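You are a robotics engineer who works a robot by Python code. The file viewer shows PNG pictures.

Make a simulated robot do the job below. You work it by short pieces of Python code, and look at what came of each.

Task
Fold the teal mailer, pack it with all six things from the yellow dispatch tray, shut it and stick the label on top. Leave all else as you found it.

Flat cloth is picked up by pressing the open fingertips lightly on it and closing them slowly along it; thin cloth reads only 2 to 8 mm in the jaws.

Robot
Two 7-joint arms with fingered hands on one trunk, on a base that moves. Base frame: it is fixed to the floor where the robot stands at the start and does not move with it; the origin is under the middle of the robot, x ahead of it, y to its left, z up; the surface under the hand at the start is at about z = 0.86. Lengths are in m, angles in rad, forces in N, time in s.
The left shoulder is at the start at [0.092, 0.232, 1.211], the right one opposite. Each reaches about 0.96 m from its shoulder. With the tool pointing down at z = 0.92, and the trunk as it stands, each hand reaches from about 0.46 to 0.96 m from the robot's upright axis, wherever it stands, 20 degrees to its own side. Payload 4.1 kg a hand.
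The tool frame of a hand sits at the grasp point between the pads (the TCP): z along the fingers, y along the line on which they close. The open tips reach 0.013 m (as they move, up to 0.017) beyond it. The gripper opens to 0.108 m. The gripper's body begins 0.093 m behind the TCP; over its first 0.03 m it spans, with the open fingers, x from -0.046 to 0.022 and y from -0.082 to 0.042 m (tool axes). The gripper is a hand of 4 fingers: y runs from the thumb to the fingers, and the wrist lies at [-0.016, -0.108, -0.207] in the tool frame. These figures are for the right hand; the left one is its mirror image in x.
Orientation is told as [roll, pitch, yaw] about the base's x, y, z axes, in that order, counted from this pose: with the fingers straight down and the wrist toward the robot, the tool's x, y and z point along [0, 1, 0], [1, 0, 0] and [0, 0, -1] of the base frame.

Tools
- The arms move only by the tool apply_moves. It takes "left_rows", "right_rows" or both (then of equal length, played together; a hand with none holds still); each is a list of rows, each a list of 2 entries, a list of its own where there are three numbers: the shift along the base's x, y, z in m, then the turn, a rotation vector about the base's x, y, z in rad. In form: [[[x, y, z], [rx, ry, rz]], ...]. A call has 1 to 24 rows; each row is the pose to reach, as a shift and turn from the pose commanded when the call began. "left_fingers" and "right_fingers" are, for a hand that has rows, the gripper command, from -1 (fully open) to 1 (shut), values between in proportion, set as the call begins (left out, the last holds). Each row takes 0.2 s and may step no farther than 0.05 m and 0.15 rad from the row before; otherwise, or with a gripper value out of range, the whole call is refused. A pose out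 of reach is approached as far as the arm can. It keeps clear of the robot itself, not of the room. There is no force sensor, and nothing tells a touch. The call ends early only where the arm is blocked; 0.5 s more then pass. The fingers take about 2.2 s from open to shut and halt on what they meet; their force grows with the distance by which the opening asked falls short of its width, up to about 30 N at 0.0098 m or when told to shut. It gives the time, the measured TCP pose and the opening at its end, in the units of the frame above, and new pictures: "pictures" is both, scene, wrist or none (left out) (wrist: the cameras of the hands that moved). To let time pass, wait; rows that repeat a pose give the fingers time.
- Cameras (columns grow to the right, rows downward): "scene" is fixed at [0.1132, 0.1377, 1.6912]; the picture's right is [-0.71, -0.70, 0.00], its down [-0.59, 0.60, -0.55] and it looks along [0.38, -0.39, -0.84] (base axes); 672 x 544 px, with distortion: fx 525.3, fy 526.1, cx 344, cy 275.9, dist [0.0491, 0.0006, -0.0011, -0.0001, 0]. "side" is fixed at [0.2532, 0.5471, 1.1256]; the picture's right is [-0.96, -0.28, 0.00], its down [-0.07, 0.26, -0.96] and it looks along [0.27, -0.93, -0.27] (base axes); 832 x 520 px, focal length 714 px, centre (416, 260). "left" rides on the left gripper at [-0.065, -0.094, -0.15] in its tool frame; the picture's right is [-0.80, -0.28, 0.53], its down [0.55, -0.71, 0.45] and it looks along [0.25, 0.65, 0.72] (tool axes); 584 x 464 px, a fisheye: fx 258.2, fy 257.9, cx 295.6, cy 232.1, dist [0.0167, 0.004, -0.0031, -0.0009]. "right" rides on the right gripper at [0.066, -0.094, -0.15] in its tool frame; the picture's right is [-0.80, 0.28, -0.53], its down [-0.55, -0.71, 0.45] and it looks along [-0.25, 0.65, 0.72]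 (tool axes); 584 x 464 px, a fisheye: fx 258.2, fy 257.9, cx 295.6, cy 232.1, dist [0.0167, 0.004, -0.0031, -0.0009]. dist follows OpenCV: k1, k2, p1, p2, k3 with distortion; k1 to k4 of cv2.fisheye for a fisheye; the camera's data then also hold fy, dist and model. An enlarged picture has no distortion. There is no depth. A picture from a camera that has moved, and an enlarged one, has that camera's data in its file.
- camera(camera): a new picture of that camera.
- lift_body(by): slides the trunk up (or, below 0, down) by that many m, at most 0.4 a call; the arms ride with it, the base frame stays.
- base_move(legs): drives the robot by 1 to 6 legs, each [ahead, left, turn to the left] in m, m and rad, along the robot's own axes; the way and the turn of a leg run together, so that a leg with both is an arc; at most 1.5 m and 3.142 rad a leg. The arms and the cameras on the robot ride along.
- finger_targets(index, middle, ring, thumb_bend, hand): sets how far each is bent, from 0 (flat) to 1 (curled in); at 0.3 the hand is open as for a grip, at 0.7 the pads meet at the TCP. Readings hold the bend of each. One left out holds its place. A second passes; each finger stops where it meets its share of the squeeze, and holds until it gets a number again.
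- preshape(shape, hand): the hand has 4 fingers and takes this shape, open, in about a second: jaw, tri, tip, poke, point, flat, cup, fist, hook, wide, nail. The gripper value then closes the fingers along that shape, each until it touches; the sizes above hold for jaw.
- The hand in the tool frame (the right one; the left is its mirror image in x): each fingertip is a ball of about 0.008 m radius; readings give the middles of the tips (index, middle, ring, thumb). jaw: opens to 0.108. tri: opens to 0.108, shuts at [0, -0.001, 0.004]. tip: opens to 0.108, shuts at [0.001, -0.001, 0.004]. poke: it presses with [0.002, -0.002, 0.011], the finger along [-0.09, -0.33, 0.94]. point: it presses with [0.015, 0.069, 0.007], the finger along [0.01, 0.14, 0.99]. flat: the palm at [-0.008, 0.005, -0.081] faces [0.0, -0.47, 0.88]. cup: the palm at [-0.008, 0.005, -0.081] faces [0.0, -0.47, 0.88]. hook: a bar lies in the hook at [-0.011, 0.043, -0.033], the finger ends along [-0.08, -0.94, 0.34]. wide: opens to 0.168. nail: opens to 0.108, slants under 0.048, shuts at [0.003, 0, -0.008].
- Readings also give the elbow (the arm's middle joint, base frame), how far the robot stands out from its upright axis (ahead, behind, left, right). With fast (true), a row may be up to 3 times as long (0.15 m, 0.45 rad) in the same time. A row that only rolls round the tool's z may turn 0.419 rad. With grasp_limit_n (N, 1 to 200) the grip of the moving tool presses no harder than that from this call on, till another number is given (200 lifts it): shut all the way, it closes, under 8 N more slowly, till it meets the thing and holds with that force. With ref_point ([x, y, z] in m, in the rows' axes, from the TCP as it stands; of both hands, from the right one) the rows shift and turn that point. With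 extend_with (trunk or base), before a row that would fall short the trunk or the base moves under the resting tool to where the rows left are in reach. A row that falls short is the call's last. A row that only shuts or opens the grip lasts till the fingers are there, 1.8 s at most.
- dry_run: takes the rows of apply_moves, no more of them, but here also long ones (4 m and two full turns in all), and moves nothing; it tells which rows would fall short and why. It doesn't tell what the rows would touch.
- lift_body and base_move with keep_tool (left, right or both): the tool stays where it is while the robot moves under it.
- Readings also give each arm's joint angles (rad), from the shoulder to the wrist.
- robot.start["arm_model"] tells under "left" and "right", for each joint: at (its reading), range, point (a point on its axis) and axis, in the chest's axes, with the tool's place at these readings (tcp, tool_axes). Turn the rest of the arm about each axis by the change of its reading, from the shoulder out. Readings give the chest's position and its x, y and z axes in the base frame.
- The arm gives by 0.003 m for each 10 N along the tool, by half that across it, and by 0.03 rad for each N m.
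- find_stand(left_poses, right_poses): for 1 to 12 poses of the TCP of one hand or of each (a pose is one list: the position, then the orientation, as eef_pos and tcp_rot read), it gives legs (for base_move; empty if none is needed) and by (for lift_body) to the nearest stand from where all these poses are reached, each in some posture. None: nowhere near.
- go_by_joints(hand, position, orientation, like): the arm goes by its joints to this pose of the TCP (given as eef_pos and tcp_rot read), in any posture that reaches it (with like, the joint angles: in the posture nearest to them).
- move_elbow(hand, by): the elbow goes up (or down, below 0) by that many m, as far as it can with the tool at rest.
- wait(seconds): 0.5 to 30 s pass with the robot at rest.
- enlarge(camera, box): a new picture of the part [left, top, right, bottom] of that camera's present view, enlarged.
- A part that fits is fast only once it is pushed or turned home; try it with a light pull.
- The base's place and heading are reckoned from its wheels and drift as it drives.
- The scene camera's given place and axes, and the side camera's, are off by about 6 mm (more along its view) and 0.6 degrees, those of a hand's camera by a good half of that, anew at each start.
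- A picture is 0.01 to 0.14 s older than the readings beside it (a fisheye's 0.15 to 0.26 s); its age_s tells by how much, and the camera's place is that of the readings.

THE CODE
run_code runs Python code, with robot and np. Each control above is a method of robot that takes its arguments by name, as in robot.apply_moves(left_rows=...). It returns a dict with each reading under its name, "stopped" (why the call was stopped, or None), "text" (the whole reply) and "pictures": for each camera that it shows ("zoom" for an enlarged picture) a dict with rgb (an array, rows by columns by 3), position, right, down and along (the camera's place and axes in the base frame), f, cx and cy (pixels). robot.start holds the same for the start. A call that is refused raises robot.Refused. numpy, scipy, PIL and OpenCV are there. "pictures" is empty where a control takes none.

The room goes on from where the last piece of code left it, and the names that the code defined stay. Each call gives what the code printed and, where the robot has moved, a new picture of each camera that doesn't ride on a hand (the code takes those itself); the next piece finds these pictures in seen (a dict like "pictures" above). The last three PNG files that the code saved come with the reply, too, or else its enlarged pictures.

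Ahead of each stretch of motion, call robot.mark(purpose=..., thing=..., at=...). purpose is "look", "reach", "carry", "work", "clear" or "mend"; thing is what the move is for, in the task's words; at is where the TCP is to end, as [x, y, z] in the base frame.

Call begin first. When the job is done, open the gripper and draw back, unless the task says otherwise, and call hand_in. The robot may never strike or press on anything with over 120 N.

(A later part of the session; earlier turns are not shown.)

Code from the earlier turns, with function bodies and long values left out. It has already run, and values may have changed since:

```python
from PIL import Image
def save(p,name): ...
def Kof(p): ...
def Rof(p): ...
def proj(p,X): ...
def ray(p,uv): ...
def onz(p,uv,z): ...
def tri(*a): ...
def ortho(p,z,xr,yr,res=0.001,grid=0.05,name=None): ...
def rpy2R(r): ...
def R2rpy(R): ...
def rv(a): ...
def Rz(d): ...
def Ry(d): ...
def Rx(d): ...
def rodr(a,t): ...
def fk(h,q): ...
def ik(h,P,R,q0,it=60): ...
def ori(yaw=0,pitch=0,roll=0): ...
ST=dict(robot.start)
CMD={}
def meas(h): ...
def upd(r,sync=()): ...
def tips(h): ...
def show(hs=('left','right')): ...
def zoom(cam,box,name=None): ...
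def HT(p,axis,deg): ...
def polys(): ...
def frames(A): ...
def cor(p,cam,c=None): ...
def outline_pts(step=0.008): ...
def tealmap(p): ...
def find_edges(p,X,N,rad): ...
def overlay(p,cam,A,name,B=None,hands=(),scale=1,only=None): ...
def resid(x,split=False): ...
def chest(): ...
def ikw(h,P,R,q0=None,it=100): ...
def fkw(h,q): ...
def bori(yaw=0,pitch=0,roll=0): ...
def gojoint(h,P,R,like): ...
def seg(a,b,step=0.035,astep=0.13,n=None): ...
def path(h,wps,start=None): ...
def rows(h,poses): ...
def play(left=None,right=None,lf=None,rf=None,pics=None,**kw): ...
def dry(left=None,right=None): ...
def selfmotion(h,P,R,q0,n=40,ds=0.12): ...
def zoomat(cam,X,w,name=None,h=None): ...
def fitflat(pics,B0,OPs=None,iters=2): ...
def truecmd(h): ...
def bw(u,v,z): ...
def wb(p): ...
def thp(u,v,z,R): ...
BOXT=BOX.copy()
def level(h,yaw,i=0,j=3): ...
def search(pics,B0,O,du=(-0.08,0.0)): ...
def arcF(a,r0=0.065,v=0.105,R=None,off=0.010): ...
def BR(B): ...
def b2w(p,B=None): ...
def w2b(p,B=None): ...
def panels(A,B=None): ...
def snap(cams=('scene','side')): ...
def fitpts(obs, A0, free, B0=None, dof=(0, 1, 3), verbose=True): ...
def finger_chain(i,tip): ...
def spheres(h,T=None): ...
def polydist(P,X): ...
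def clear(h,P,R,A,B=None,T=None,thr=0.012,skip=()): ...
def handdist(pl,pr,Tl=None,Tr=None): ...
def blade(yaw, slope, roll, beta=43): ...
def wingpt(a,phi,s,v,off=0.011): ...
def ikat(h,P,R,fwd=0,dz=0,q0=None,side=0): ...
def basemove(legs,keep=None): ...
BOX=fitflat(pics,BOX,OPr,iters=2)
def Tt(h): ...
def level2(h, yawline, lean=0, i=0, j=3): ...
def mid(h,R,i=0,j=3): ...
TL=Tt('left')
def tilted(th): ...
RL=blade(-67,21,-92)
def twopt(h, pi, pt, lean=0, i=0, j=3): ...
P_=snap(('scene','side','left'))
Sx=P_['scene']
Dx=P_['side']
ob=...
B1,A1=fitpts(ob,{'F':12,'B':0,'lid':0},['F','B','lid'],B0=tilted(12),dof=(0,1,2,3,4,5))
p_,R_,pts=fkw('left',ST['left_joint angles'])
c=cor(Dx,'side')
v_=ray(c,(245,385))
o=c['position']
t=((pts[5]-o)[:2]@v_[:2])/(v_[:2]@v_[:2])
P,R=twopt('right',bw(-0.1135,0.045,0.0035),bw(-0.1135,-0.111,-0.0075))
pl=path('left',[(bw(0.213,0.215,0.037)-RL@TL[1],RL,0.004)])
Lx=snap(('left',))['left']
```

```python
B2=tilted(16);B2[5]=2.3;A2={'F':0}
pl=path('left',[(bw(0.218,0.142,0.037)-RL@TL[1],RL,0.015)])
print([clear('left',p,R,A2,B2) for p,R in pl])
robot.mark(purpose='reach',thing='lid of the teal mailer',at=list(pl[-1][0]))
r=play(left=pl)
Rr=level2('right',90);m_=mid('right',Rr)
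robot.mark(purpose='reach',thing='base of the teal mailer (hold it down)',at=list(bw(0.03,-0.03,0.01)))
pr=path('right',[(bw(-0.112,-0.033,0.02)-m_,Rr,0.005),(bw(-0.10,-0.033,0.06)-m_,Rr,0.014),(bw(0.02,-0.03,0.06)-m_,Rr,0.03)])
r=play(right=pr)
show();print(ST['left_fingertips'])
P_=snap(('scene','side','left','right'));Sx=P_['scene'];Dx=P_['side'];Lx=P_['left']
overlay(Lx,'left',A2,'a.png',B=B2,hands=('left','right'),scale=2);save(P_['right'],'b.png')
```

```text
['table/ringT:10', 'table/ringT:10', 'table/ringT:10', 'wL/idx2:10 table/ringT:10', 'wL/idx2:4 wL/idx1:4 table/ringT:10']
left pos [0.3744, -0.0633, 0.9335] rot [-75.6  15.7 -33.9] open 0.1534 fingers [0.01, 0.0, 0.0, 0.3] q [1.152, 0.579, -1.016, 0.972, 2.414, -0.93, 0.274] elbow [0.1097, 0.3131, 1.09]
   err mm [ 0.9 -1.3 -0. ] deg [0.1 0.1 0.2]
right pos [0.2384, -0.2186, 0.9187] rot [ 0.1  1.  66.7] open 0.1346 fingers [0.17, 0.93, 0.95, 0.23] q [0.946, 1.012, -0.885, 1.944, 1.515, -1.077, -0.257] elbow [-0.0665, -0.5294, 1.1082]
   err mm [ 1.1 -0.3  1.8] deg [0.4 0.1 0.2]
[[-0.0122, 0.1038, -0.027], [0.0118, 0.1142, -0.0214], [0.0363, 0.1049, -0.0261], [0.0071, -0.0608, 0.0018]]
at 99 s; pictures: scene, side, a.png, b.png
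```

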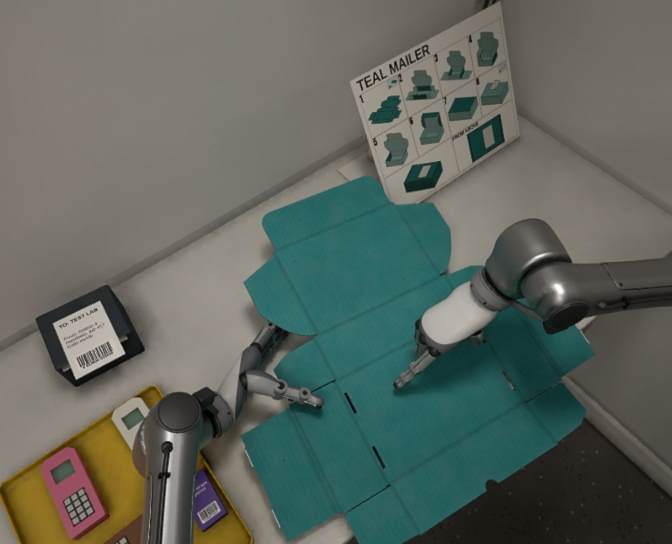

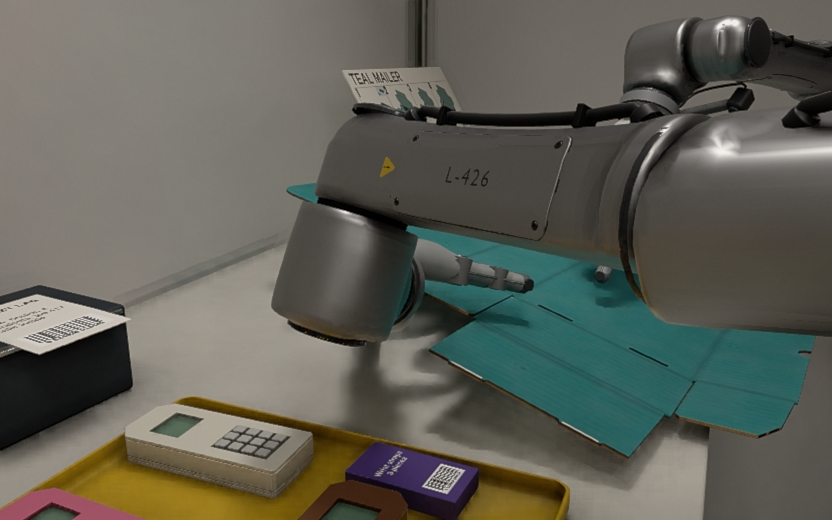

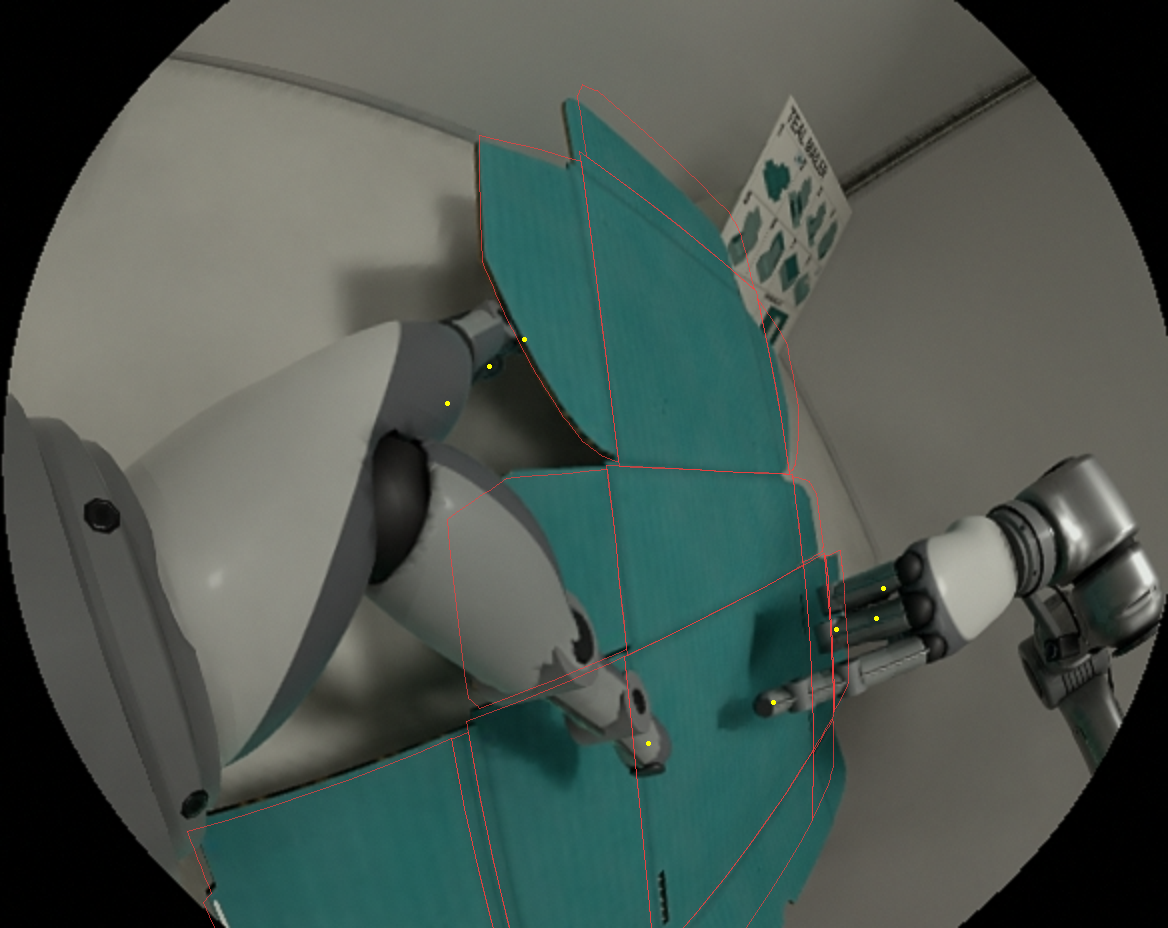

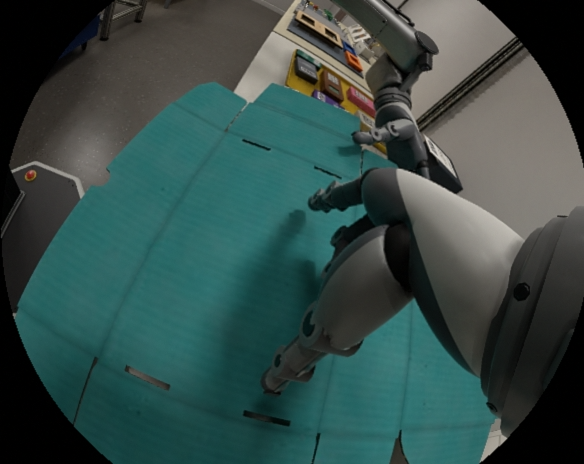

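```python
ob=[(Dx,'side','iL',10,(429.5,349)),(Dx,'side','iL',1,(628,455)),(Dx,'side','eFL',3,(757,435.5)),(Dx,'side','eFL',4,(781,427)),(Dx,'side','eFL',2,(677,416)),(Dx,'side','eFL',0,(693,381)),
(Lx,'left','wL',1,(239.5,70)),(Lx,'left','wL',2,(243,130)),(Lx,'left','B',3,(313,323.5)),(Lx,'left','lid',3,(308,229.5)),
(Sx,'scene','iL',10,(242,434)),(Sx,'scene','iL',1,(285,538)),(Sx,'scene','wL',1,(244,283)),(Sx,'scene','wR',1,(433,203)),(Sx,'scene','iR',1,(595,352)),(Sx,'scene','eFR',3,(586,416))]
B1,A1=fitpts(ob,{'F':12,'B':0,'lid':0},['F','B','lid'],B0=B2,dof=(0,1,2,3,4,5))
overlay(Dx,'side',A1,'a.png',B=B1,hands=('left','right'),scale=2)
print(w2b(tips('right'),B1),w2b(tips('left'),B1))
```

```text
[  0.224   -0.1779   0.8853 -17.0881 -13.1404   3.4849] {'F': 13.3, 'B': 1.9, 'lid': -0.5} [-2.   1.2 -1.2 -0.6 -0.9 -0.1 -1.5 -0.   0.6 -0.2  0.7 -0.4  0.6  0.1 -2.   0.4  0.5 -0.2  1.   2.  -1.7  0.6  2.2  1.9 -0.1 -1.3 -0.  -0.9 -1.9
  2.5 -0.9 -5.8]
[[ 0.0319  0.0487  0.0294]
 [ 0.0538 -0.0348  0.0751]
 [ 0.0718 -0.0394  0.0813]
 [ 0.0344 -0.1002  0.0339]] [[ 0.2202  0.1446 -0.0213]
 [ 0.2175  0.1425 -0.0478]
 [ 0.202   0.1561 -0.0648]
 [ 0.0639  0.1736  0.0337]]
at 99 s; pictures: a.png
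```

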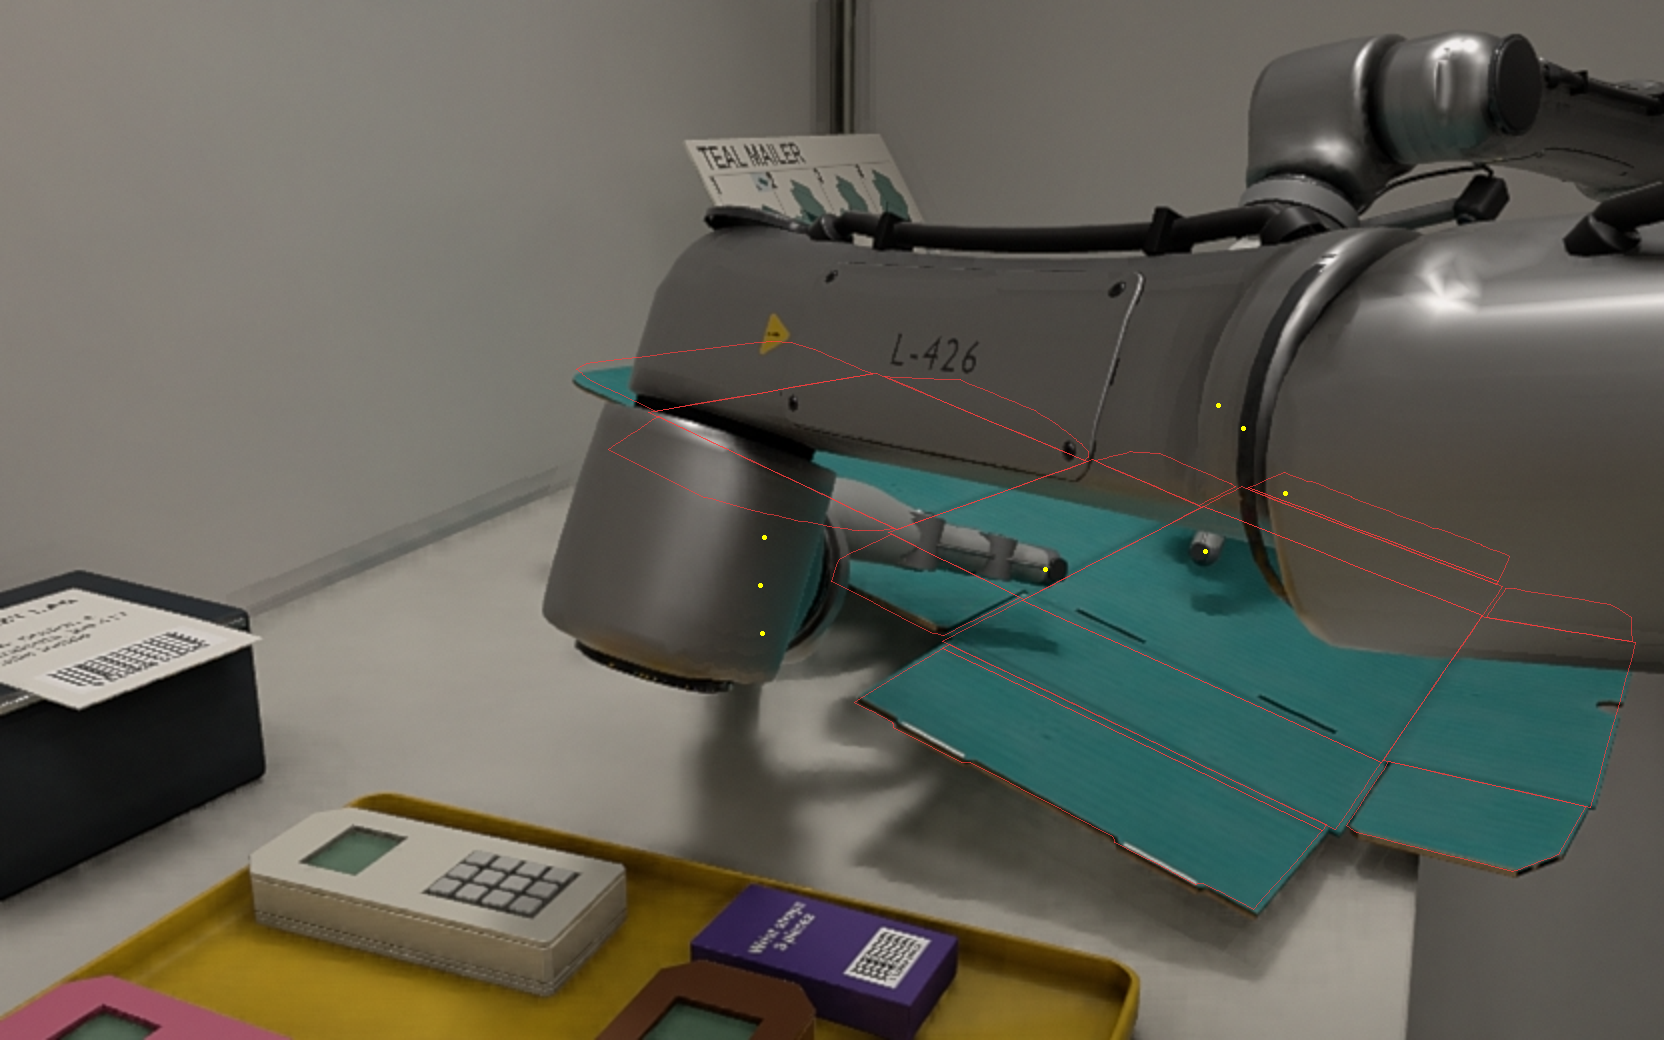

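```python
BOX=np.array([0.2255,-0.1775,0.8648,-17.0]);ANG={'F':13}
for u,v,lean,yl in[(-0.02,-0.085,-30,90),(-0.02,-0.085,-40,90),(-0.02,-0.095,-40,90),(-0.01,-0.09,-40,80),(-0.02,-0.09,-35,80)]:
    R=level2('right',yl,lean);P=bw(u,v,0.010)-R@Tt('right')[0];q,e,m,pts=ikat('right',P,R)
    print(u,v,lean,yl,np.round(q,2),round(e,3),round(m,2),'thumb',wb(P+R@Tt('right')[3]),'elbow',w2b(pts[3],BOXT).round(2),'|',clear('right',P,R,ANG,thr=0.004))
    for a in(125,135,145,155): print('    ',a,clear('right',P,R,{'F':13,'B':a},thr=0.003,skip=('base','iR','oR','sR')))
```

```text
-0.02 -0.085 -30 90 [ 0.46  1.37 -0.93  2.29  0.63 -0.58 -0.06] 0.0 0.22 thumb [-0.02  -0.234  0.01 ] elbow [-0.53 -0.48  0.25] | base/idxT:-3 iR/thT:-3 table/idxT:2
     125 table/idxT:2
     135 wR/palm:-5 wR/wrist:2 wR/ring1:2 lid/palm:2 table/idxT:2
     145 wR/palm:-15 wR/th1:-11 wR/ring1:-9 lid/palm:-9 lid/mid1:-6 lid/ring1:0 table/idxT:2
     155 wR/mid1:-9 wR/palm:-8 wR/idx1:-7 lid/idx1:-10 lid/palm:-6 lid/mid1:-6 table/idxT:2
-0.02 -0.085 -40 90 [ 0.39  1.37 -0.98  2.27  0.17 -0.51  0.17] 0.0 0.24 thumb [-0.02  -0.234  0.01 ] elbow [-0.54 -0.48  0.24] | base/idxT:-3 iR/thT:-3 table/idxT:2
     125 table/idxT:2
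     135 table/idxT:2
     145 wR/palm:-16 wR/ring1:-10 lid/ring1:-5 lid/palm:-4 table/idxT:2
     155 wR/th1:-14 wR/palm:-14 wR/mid1:-9 lid/mid1:-8 lid/palm:-6 lid/idx1:-3 table/idxT:2
-0.02 -0.095 -40 90 [ 0.37  1.39 -0.97  2.27  0.17 -0.47  0.17] 0.0 0.25 thumb [-0.02  -0.244  0.01 ] elbow [-0.55 -0.49  0.25] | base/idxT:-3 iR/thT:-3 table/idxT:2
     125 table/idxT:2
     135 table/idxT:2
     145 wR/palm:-16 wR/ring1:-10 table/idxT:2
     155 wR/palm:-14 wR/mid1:-9 wR/th1:-7 lid/palm:2 lid/idx1:2 lid/mid1:2 table/idxT:2
-0.01 -0.09 -40 80 [ 0.39  1.33 -1.    2.31  0.03 -0.71  0.37] 0.0 0.2 thumb [-0.0359 -0.2368  0.01  ] elbow [-0.54 -0.48  0.23] | base/idxT:-3 iR/thT:-3 table/idxT:2
     125 table/idxT:2
     135 table/idxT:2
     145 wR/palm:-16 wR/ring1:-10 lid/ring1:-4 lid/palm:-4 table/idxT:2
     155 wR/th1:-18 wR/palm:-14 wR/mid1:-8 lid/palm:-8 lid/mid1:-7 lid/idx1:-4 table/idxT:2
-0.02 -0.09 -35 80 [ 0.44  1.37 -1.03  2.34  0.15 -0.7   0.36] 0.0 0.17 thumb [-0.0459 -0.2368  0.01  ] elbow [-0.53 -0.48  0.24] | base/idxT:-3 iR/thT:-3 table/idxT:2
     125 table/idxT:2
     135 table/idxT:2
     145 wR/palm:-15 wR/ring1:-9 lid/ring1:-3 lid/palm:-3 table/idxT:2
     155 wR/th1:-16 wR/palm:-13 wR/ring2:-9 lid/palm:-11 lid/idx1:-7 lid/mid1:-7 table/idxT:2
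at 99 s; pictures: none, as the robot has not moved
```

```python
Ph,Rh=twopt('right',bw(-0.010,-0.088,0.0035),bw(-0.008,-0.237,0.007),lean=-38)
robot.mark(purpose='work',thing='base of the teal mailer (hold it down)',at=list(Ph))
pr=path('right',[(Ph+[0,0,0.03],Rh,0.03,0.14),(Ph+[0,0,0.012],Rh,0.009),(Ph,Rh,0.003)])
print([clear('right',p,R,A1,B1,thr=0.004) for p,R in pr[:8]])
r=play(right=pr)
show();print(ST['left_fingertips'],ST['right_fingertips'],wb(tips('right')))
P_=snap(('scene','side','left','right'));Sx=P_['scene'];Dx=P_['side'];Lx=P_['left']
overlay(Lx,'left',{'F':13,'B':35},'a.png',hands=('left','right'),scale=2);overlay(Dx,'side',{'F':13,'B':35},'b.png',hands=('left','right'),scale=2)
```

```text
['', '', '', '', '', 'base/idxT:-2', 'base/idxT:-6 base/idx3:-1 iR/thT:2', 'base/idx3:-4 base/idxT:-3 base/idx2:3 iR/thT:-1']
left pos [0.3744, -0.0628, 0.9335] rot [-75.7  15.8 -33.7] open 0.1545 fingers [0.0, 0.0, 0.0, 0.3] q [1.152, 0.574, -1.014, 0.96, 2.416, -0.935, 0.276] elbow [0.1132, 0.3127, 1.0913]
   err mm [ 0.9 -0.8 -0. ] deg [0.1 0.3 0.4]
right pos [0.1707, -0.3366, 0.8689] rot [-38.2  -2.8  66.3] open 0.1416 fingers [0.12, 0.93, 0.95, 0.23] q [0.274, 1.269, -0.74, 2.286, 0.483, -0.606, -0.164] elbow [-0.2602, -0.6012, 1.0658]
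   err mm [1.3 1.1 5.8] deg [ 1.3 -0.6  0. ]
[[-0.0112, 0.1044, -0.0275], [0.0118, 0.1142, -0.0214], [0.0363, 0.1049, -0.0261], [0.0071, -0.0608, 0.0018]] [[0.0104, 0.088, -0.0102], [-0.0104, -0.0044, -0.0497], [-0.027, -0.0078, -0.0595], [-0.0087, -0.0669, -0.0002]] [[-0.01   -0.0793  0.0148]
 [-0.0291 -0.1721  0.0541]
 [-0.0227 -0.1772  0.0719]
 [-0.0071 -0.2356  0.0112]]
at 102 s; pictures: scene, side, a.png, b.png
```

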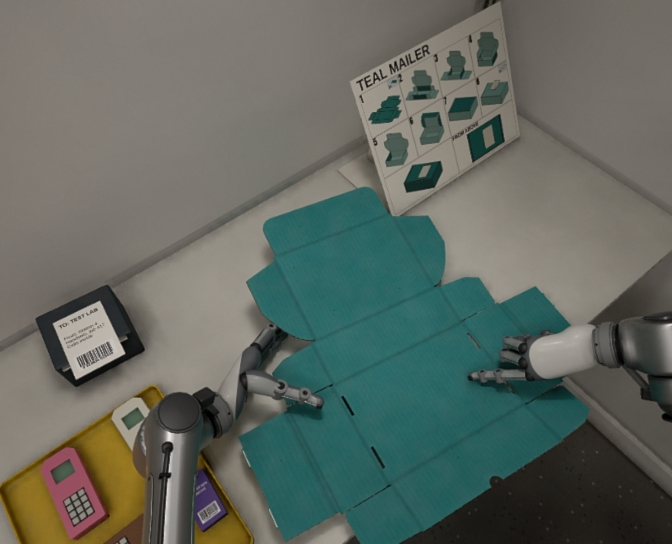

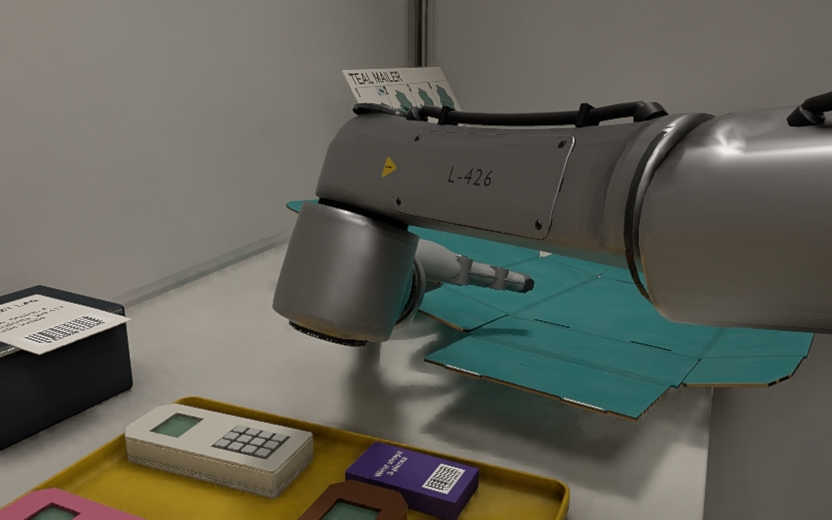

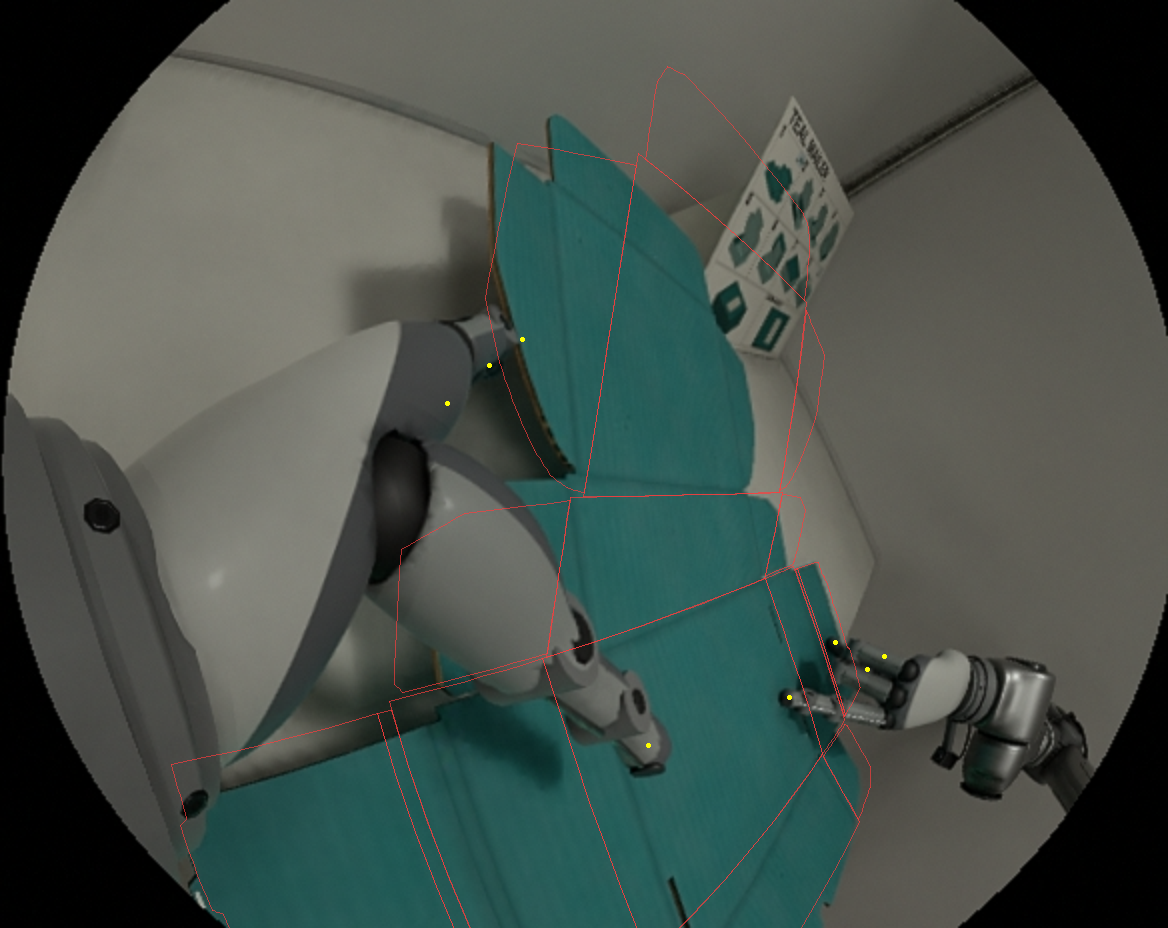

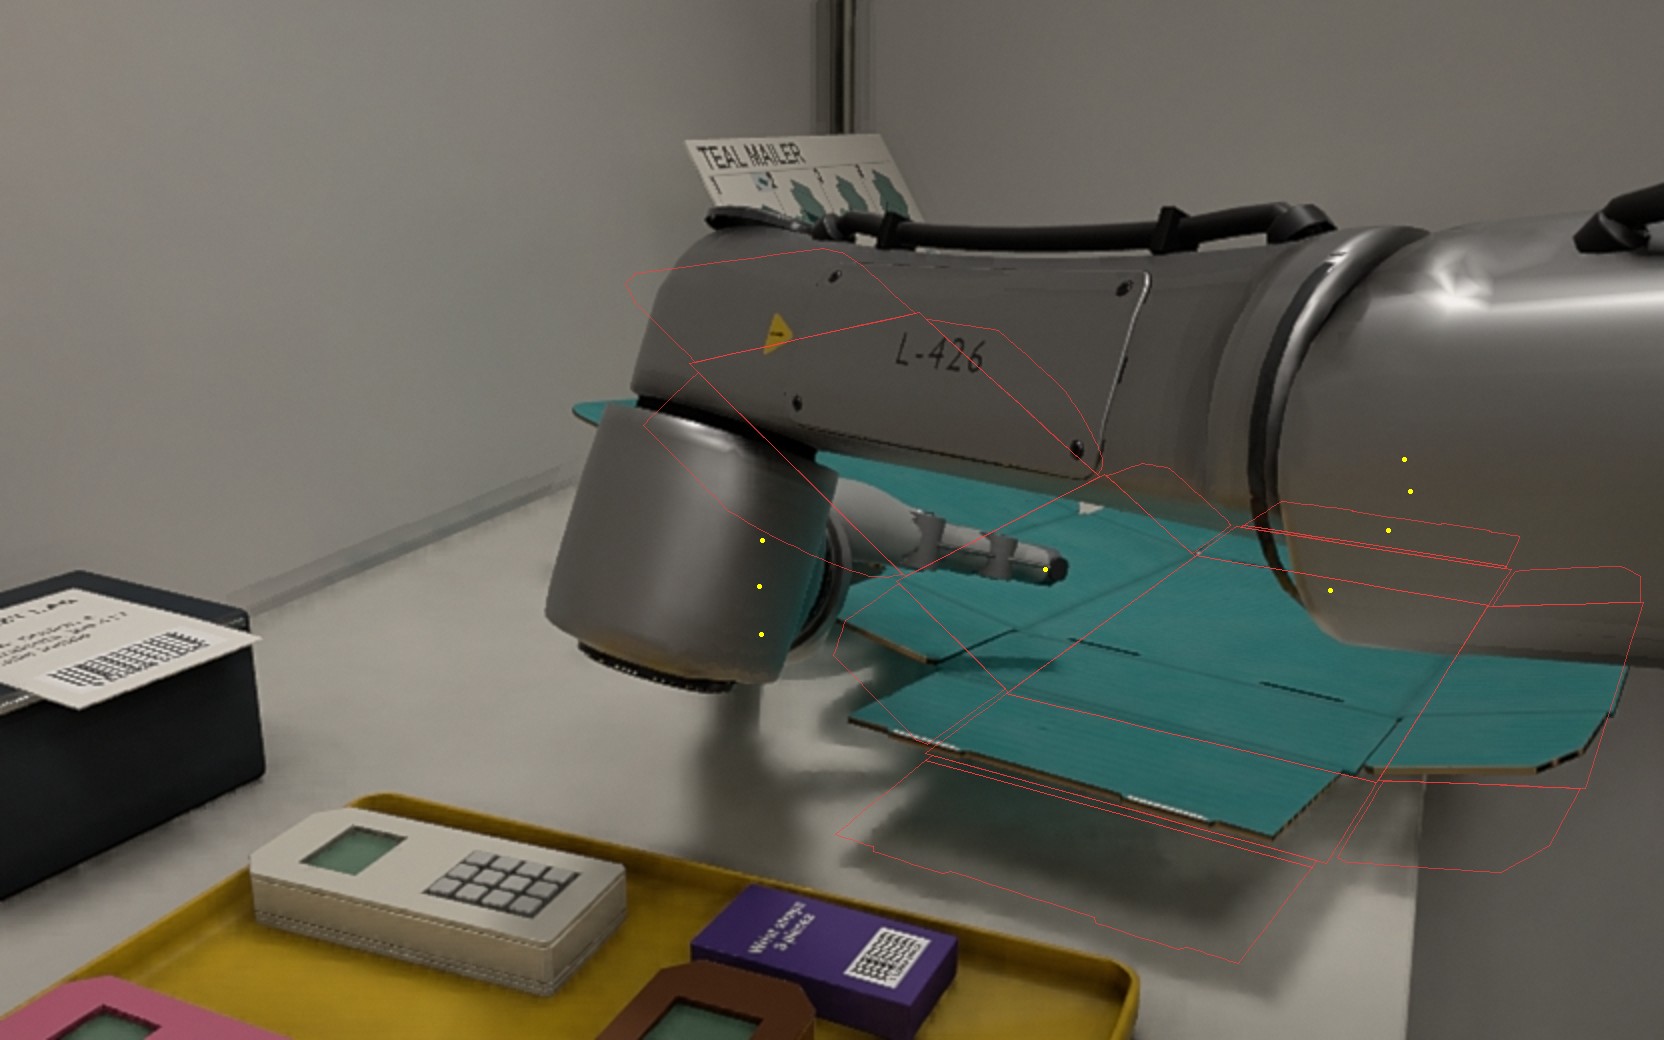

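```python
Tr0=Tt('right').copy();Tr0[0]=[0.0105,0.083,-0.0065];Tr0[3]=[-0.009,-0.070,-0.002];ST['right_fingertips']=Tr0.tolist()
Ph,Rh=twopt('right',bw(-0.012,0.085,0.003),bw(-0.012,-0.068,0.005),lean=-42)
for a in(125,135,140): print(a,clear('right',Ph+[0,0,0.005],Rh,{'F':13,'B':a},thr=0.003,skip=('base',)))
print(ikat('right',Ph,Rh)[:3])
robot.mark(purpose='mend',thing='base of the teal mailer (hold it down)',at=list(Ph))
pr=path('right',[(CMD['right'][0]+[0,0,0.04],None,0.014),(Ph+[0,0,0.058],Rh,0.04),(Ph+[0,0,0.035],Rh,0.02),(Ph,Rh,0.005)])
print([clear('right',p,R,A1,B1,thr=0.002) for p,R in pr[3:10]]);print(handdist(CMD['left'],pr[8]))
r=play(right=pr)
show();print(ST['left_fingertips'],ST['right_fingertips'],wb(tips('right')))
P_=snap(('scene','side','left','right'));Sx=P_['scene'];Dx=P_['side'];Lx=P_['left']
overlay(Lx,'left',{'F':13,'B':25,'wL':20},'a.png',hands=('left','right'),scale=2);overlay(Dx,'side',{'F':13,'B':25,'wL':20},'b.png',hands=('left','right'),scale=2)
```

```text
125 table/idxT:0
135 T/wrist:-4 table/idxT:0
140 lid/wrist:-14 lid/palm:-3 lid/ring1:1 T/wrist:-28 table/idxT:0
(array([ 0.5361,  0.8339, -0.9939,  2.2058,  0.1735, -0.9623, -0.0228]), np.float64(2.7144925157494486e-16), np.float64(0.3075148596463171))
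['', '', '', '', '', '', 'base/idxT:2']
('thT', 'idxT', np.float64(0.095))
left pos [0.3752, -0.062, 0.9321] rot [-75.7  16.  -33.7] open 0.1535 fingers [0.0, 0.0, 0.0, 0.3] q [1.152, 0.574, -1.018, 0.963, 2.416, -0.935, 0.279] elbow [0.1144, 0.313, 1.0913]
   err mm [ 1.7  0.  -1.4] deg [0.1 0.5 0.4]
right pos [0.2184, -0.1725, 0.8691] rot [-42.2  -3.6  66.3] open 0.1493 fingers [0.07, 0.93, 0.95, 0.11] q [0.508, 0.803, -0.944, 2.229, 0.18, -0.998, -0.065] elbow [-0.1422, -0.498, 0.9556]
   err mm [1.3 0.6 8.1] deg [ 0.5 -0.4 -0.2]
[[-0.0094, 0.1035, -0.0264], [0.0118, 0.1142, -0.0214], [0.0363, 0.1049, -0.0261], [0.0071, -0.0608, 0.0018]] [[0.0248, 0.0926, -0.0156], [-0.0098, -0.0037, -0.051], [-0.027, -0.0078, -0.0595], [-0.008, -0.0672, -0.0012]] [[-0.0261  0.0982  0.0098]
 [-0.0358 -0.0005  0.0532]
 [-0.0294 -0.0065  0.0707]
 [-0.011  -0.0649  0.0112]]
at 106 s; pictures: scene, side, a.png, b.png
```

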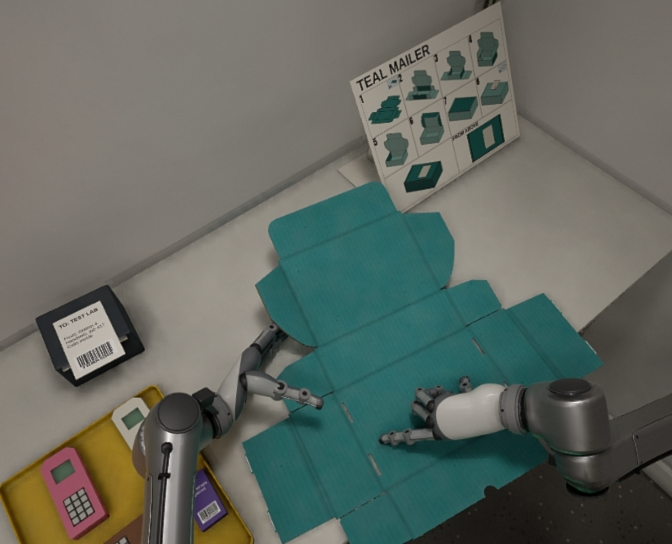

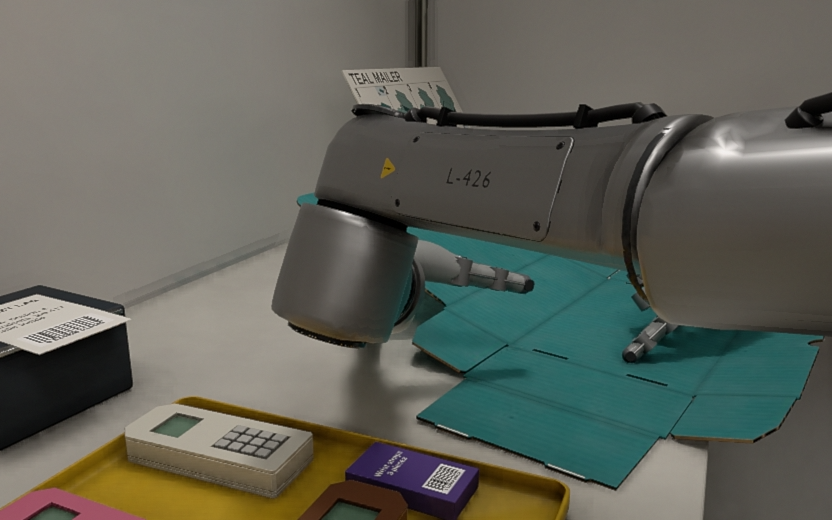

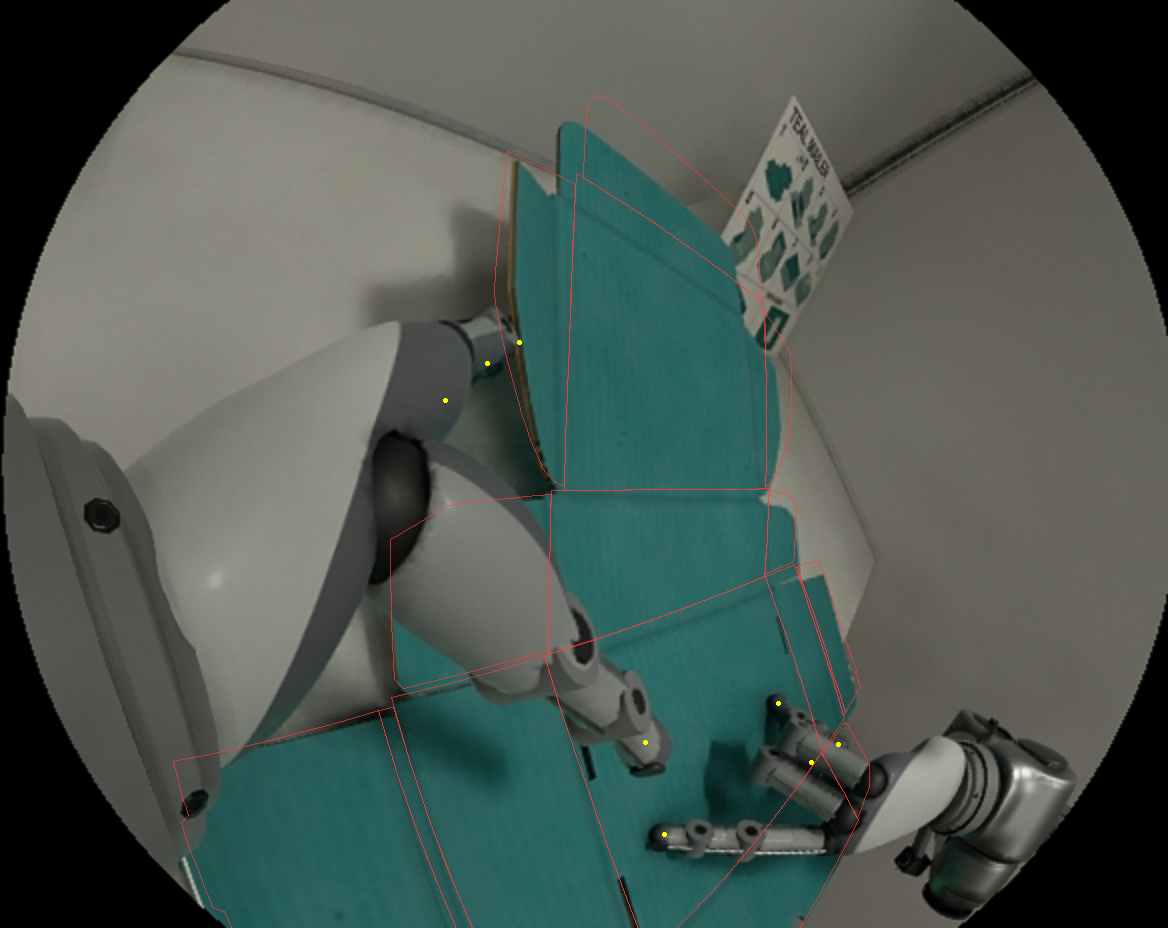

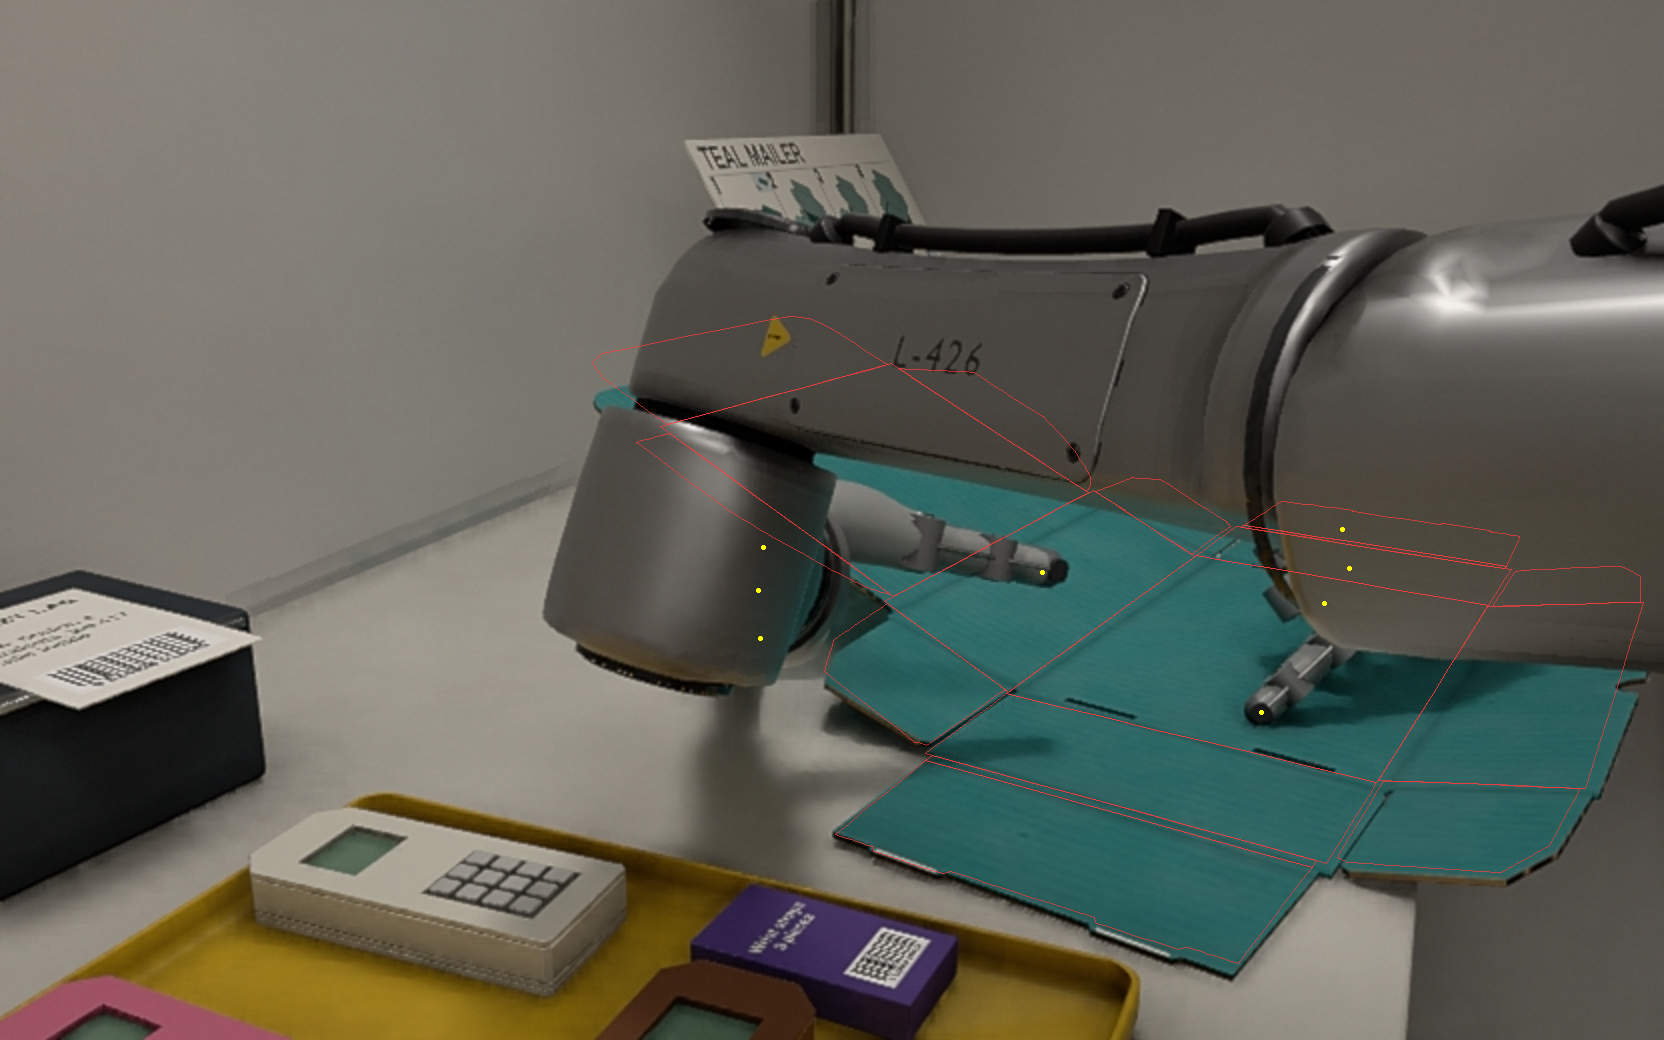

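```python
ob=[(Dx,'side','iL',10,(417,416.5)),(Dx,'side','iL',1,(615.5,485.5)),(Dx,'side','eFL',3,(753,440)),(Dx,'side','eFL',2,(672,435)),(Dx,'side','eBL',3,(412,341)),(Dx,'side','eBL',2,(460,370)),
(Lx,'left','wL',1,(259.5,80)),(Lx,'left','wL',2,(258,146)),(Lx,'left','lid',3,(276,245)),(Lx,'left','lid',2,(278,96)),
(Sx,'scene','iL',10,(244,442)),(Sx,'scene','wL',1,(255.5,285)),(Sx,'scene','wR',1,(440,212)),(Sx,'scene','iR',1,(597,351)),(Sx,'scene','iR',10,(543,293)),(Sx,'scene','eBR',3,(486,281)),(Sx,'scene','lid',1,(402,214))]
B1,A1=fitpts(ob,{'F':12,'B':20,'lid':0,'wL':35,'oR':0},['F','B','lid','wL','oR'],dof=(0,1,2,3,4,5))
overlay(Sx,'scene',A1,'a.png',B=B1,hands=('left','right'),scale=2);overlay(Lx,'left',A1,'b.png',B=B1,hands=('left','right'),scale=2)
print(w2b(tips('right'),B1),w2b(tips('left'),B1),w2b(B1[:3],BOXT));print(clear('left',*meas('left'),A1,B1))
```

```text
[  0.2202  -0.171    0.8648 -18.4314  -0.7854   0.3201] {'F': 14.8, 'B': 18.1, 'lid': 1.6, 'wL': 33.0, 'oR': -0.7} [-1.4 -1.1 -0.4 -0.2 -1.5  0.1  0.8  0.1 -1.1 -1.2 -1.9  0.1  1.8  0.6 -0.7  2.4  2.8  5.7 -0.6 -0.  -2.4 -0.1 -1.5 -0.6 -2.2 -0.7  3.1 11.3 -2.8
 -0.7 -1.2 -2.5 -3.  -3.9]
[[-0.0214  0.093   0.0047]
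 [-0.028  -0.0056  0.0488]
 [-0.0212 -0.0114  0.0663]
 [-0.0022 -0.0696  0.0068]] [[0.2196 0.1477 0.0498]
 [0.2234 0.1468 0.0259]
 [0.2113 0.161  0.0069]
 [0.0553 0.1688 0.0753]] [-0.1361  0.0106 -0.    ]
wL/idxT:3 wL/idx3:6 wL/idx2:7 table/ringT:7
at 106 s; pictures: a.png, b.png
```

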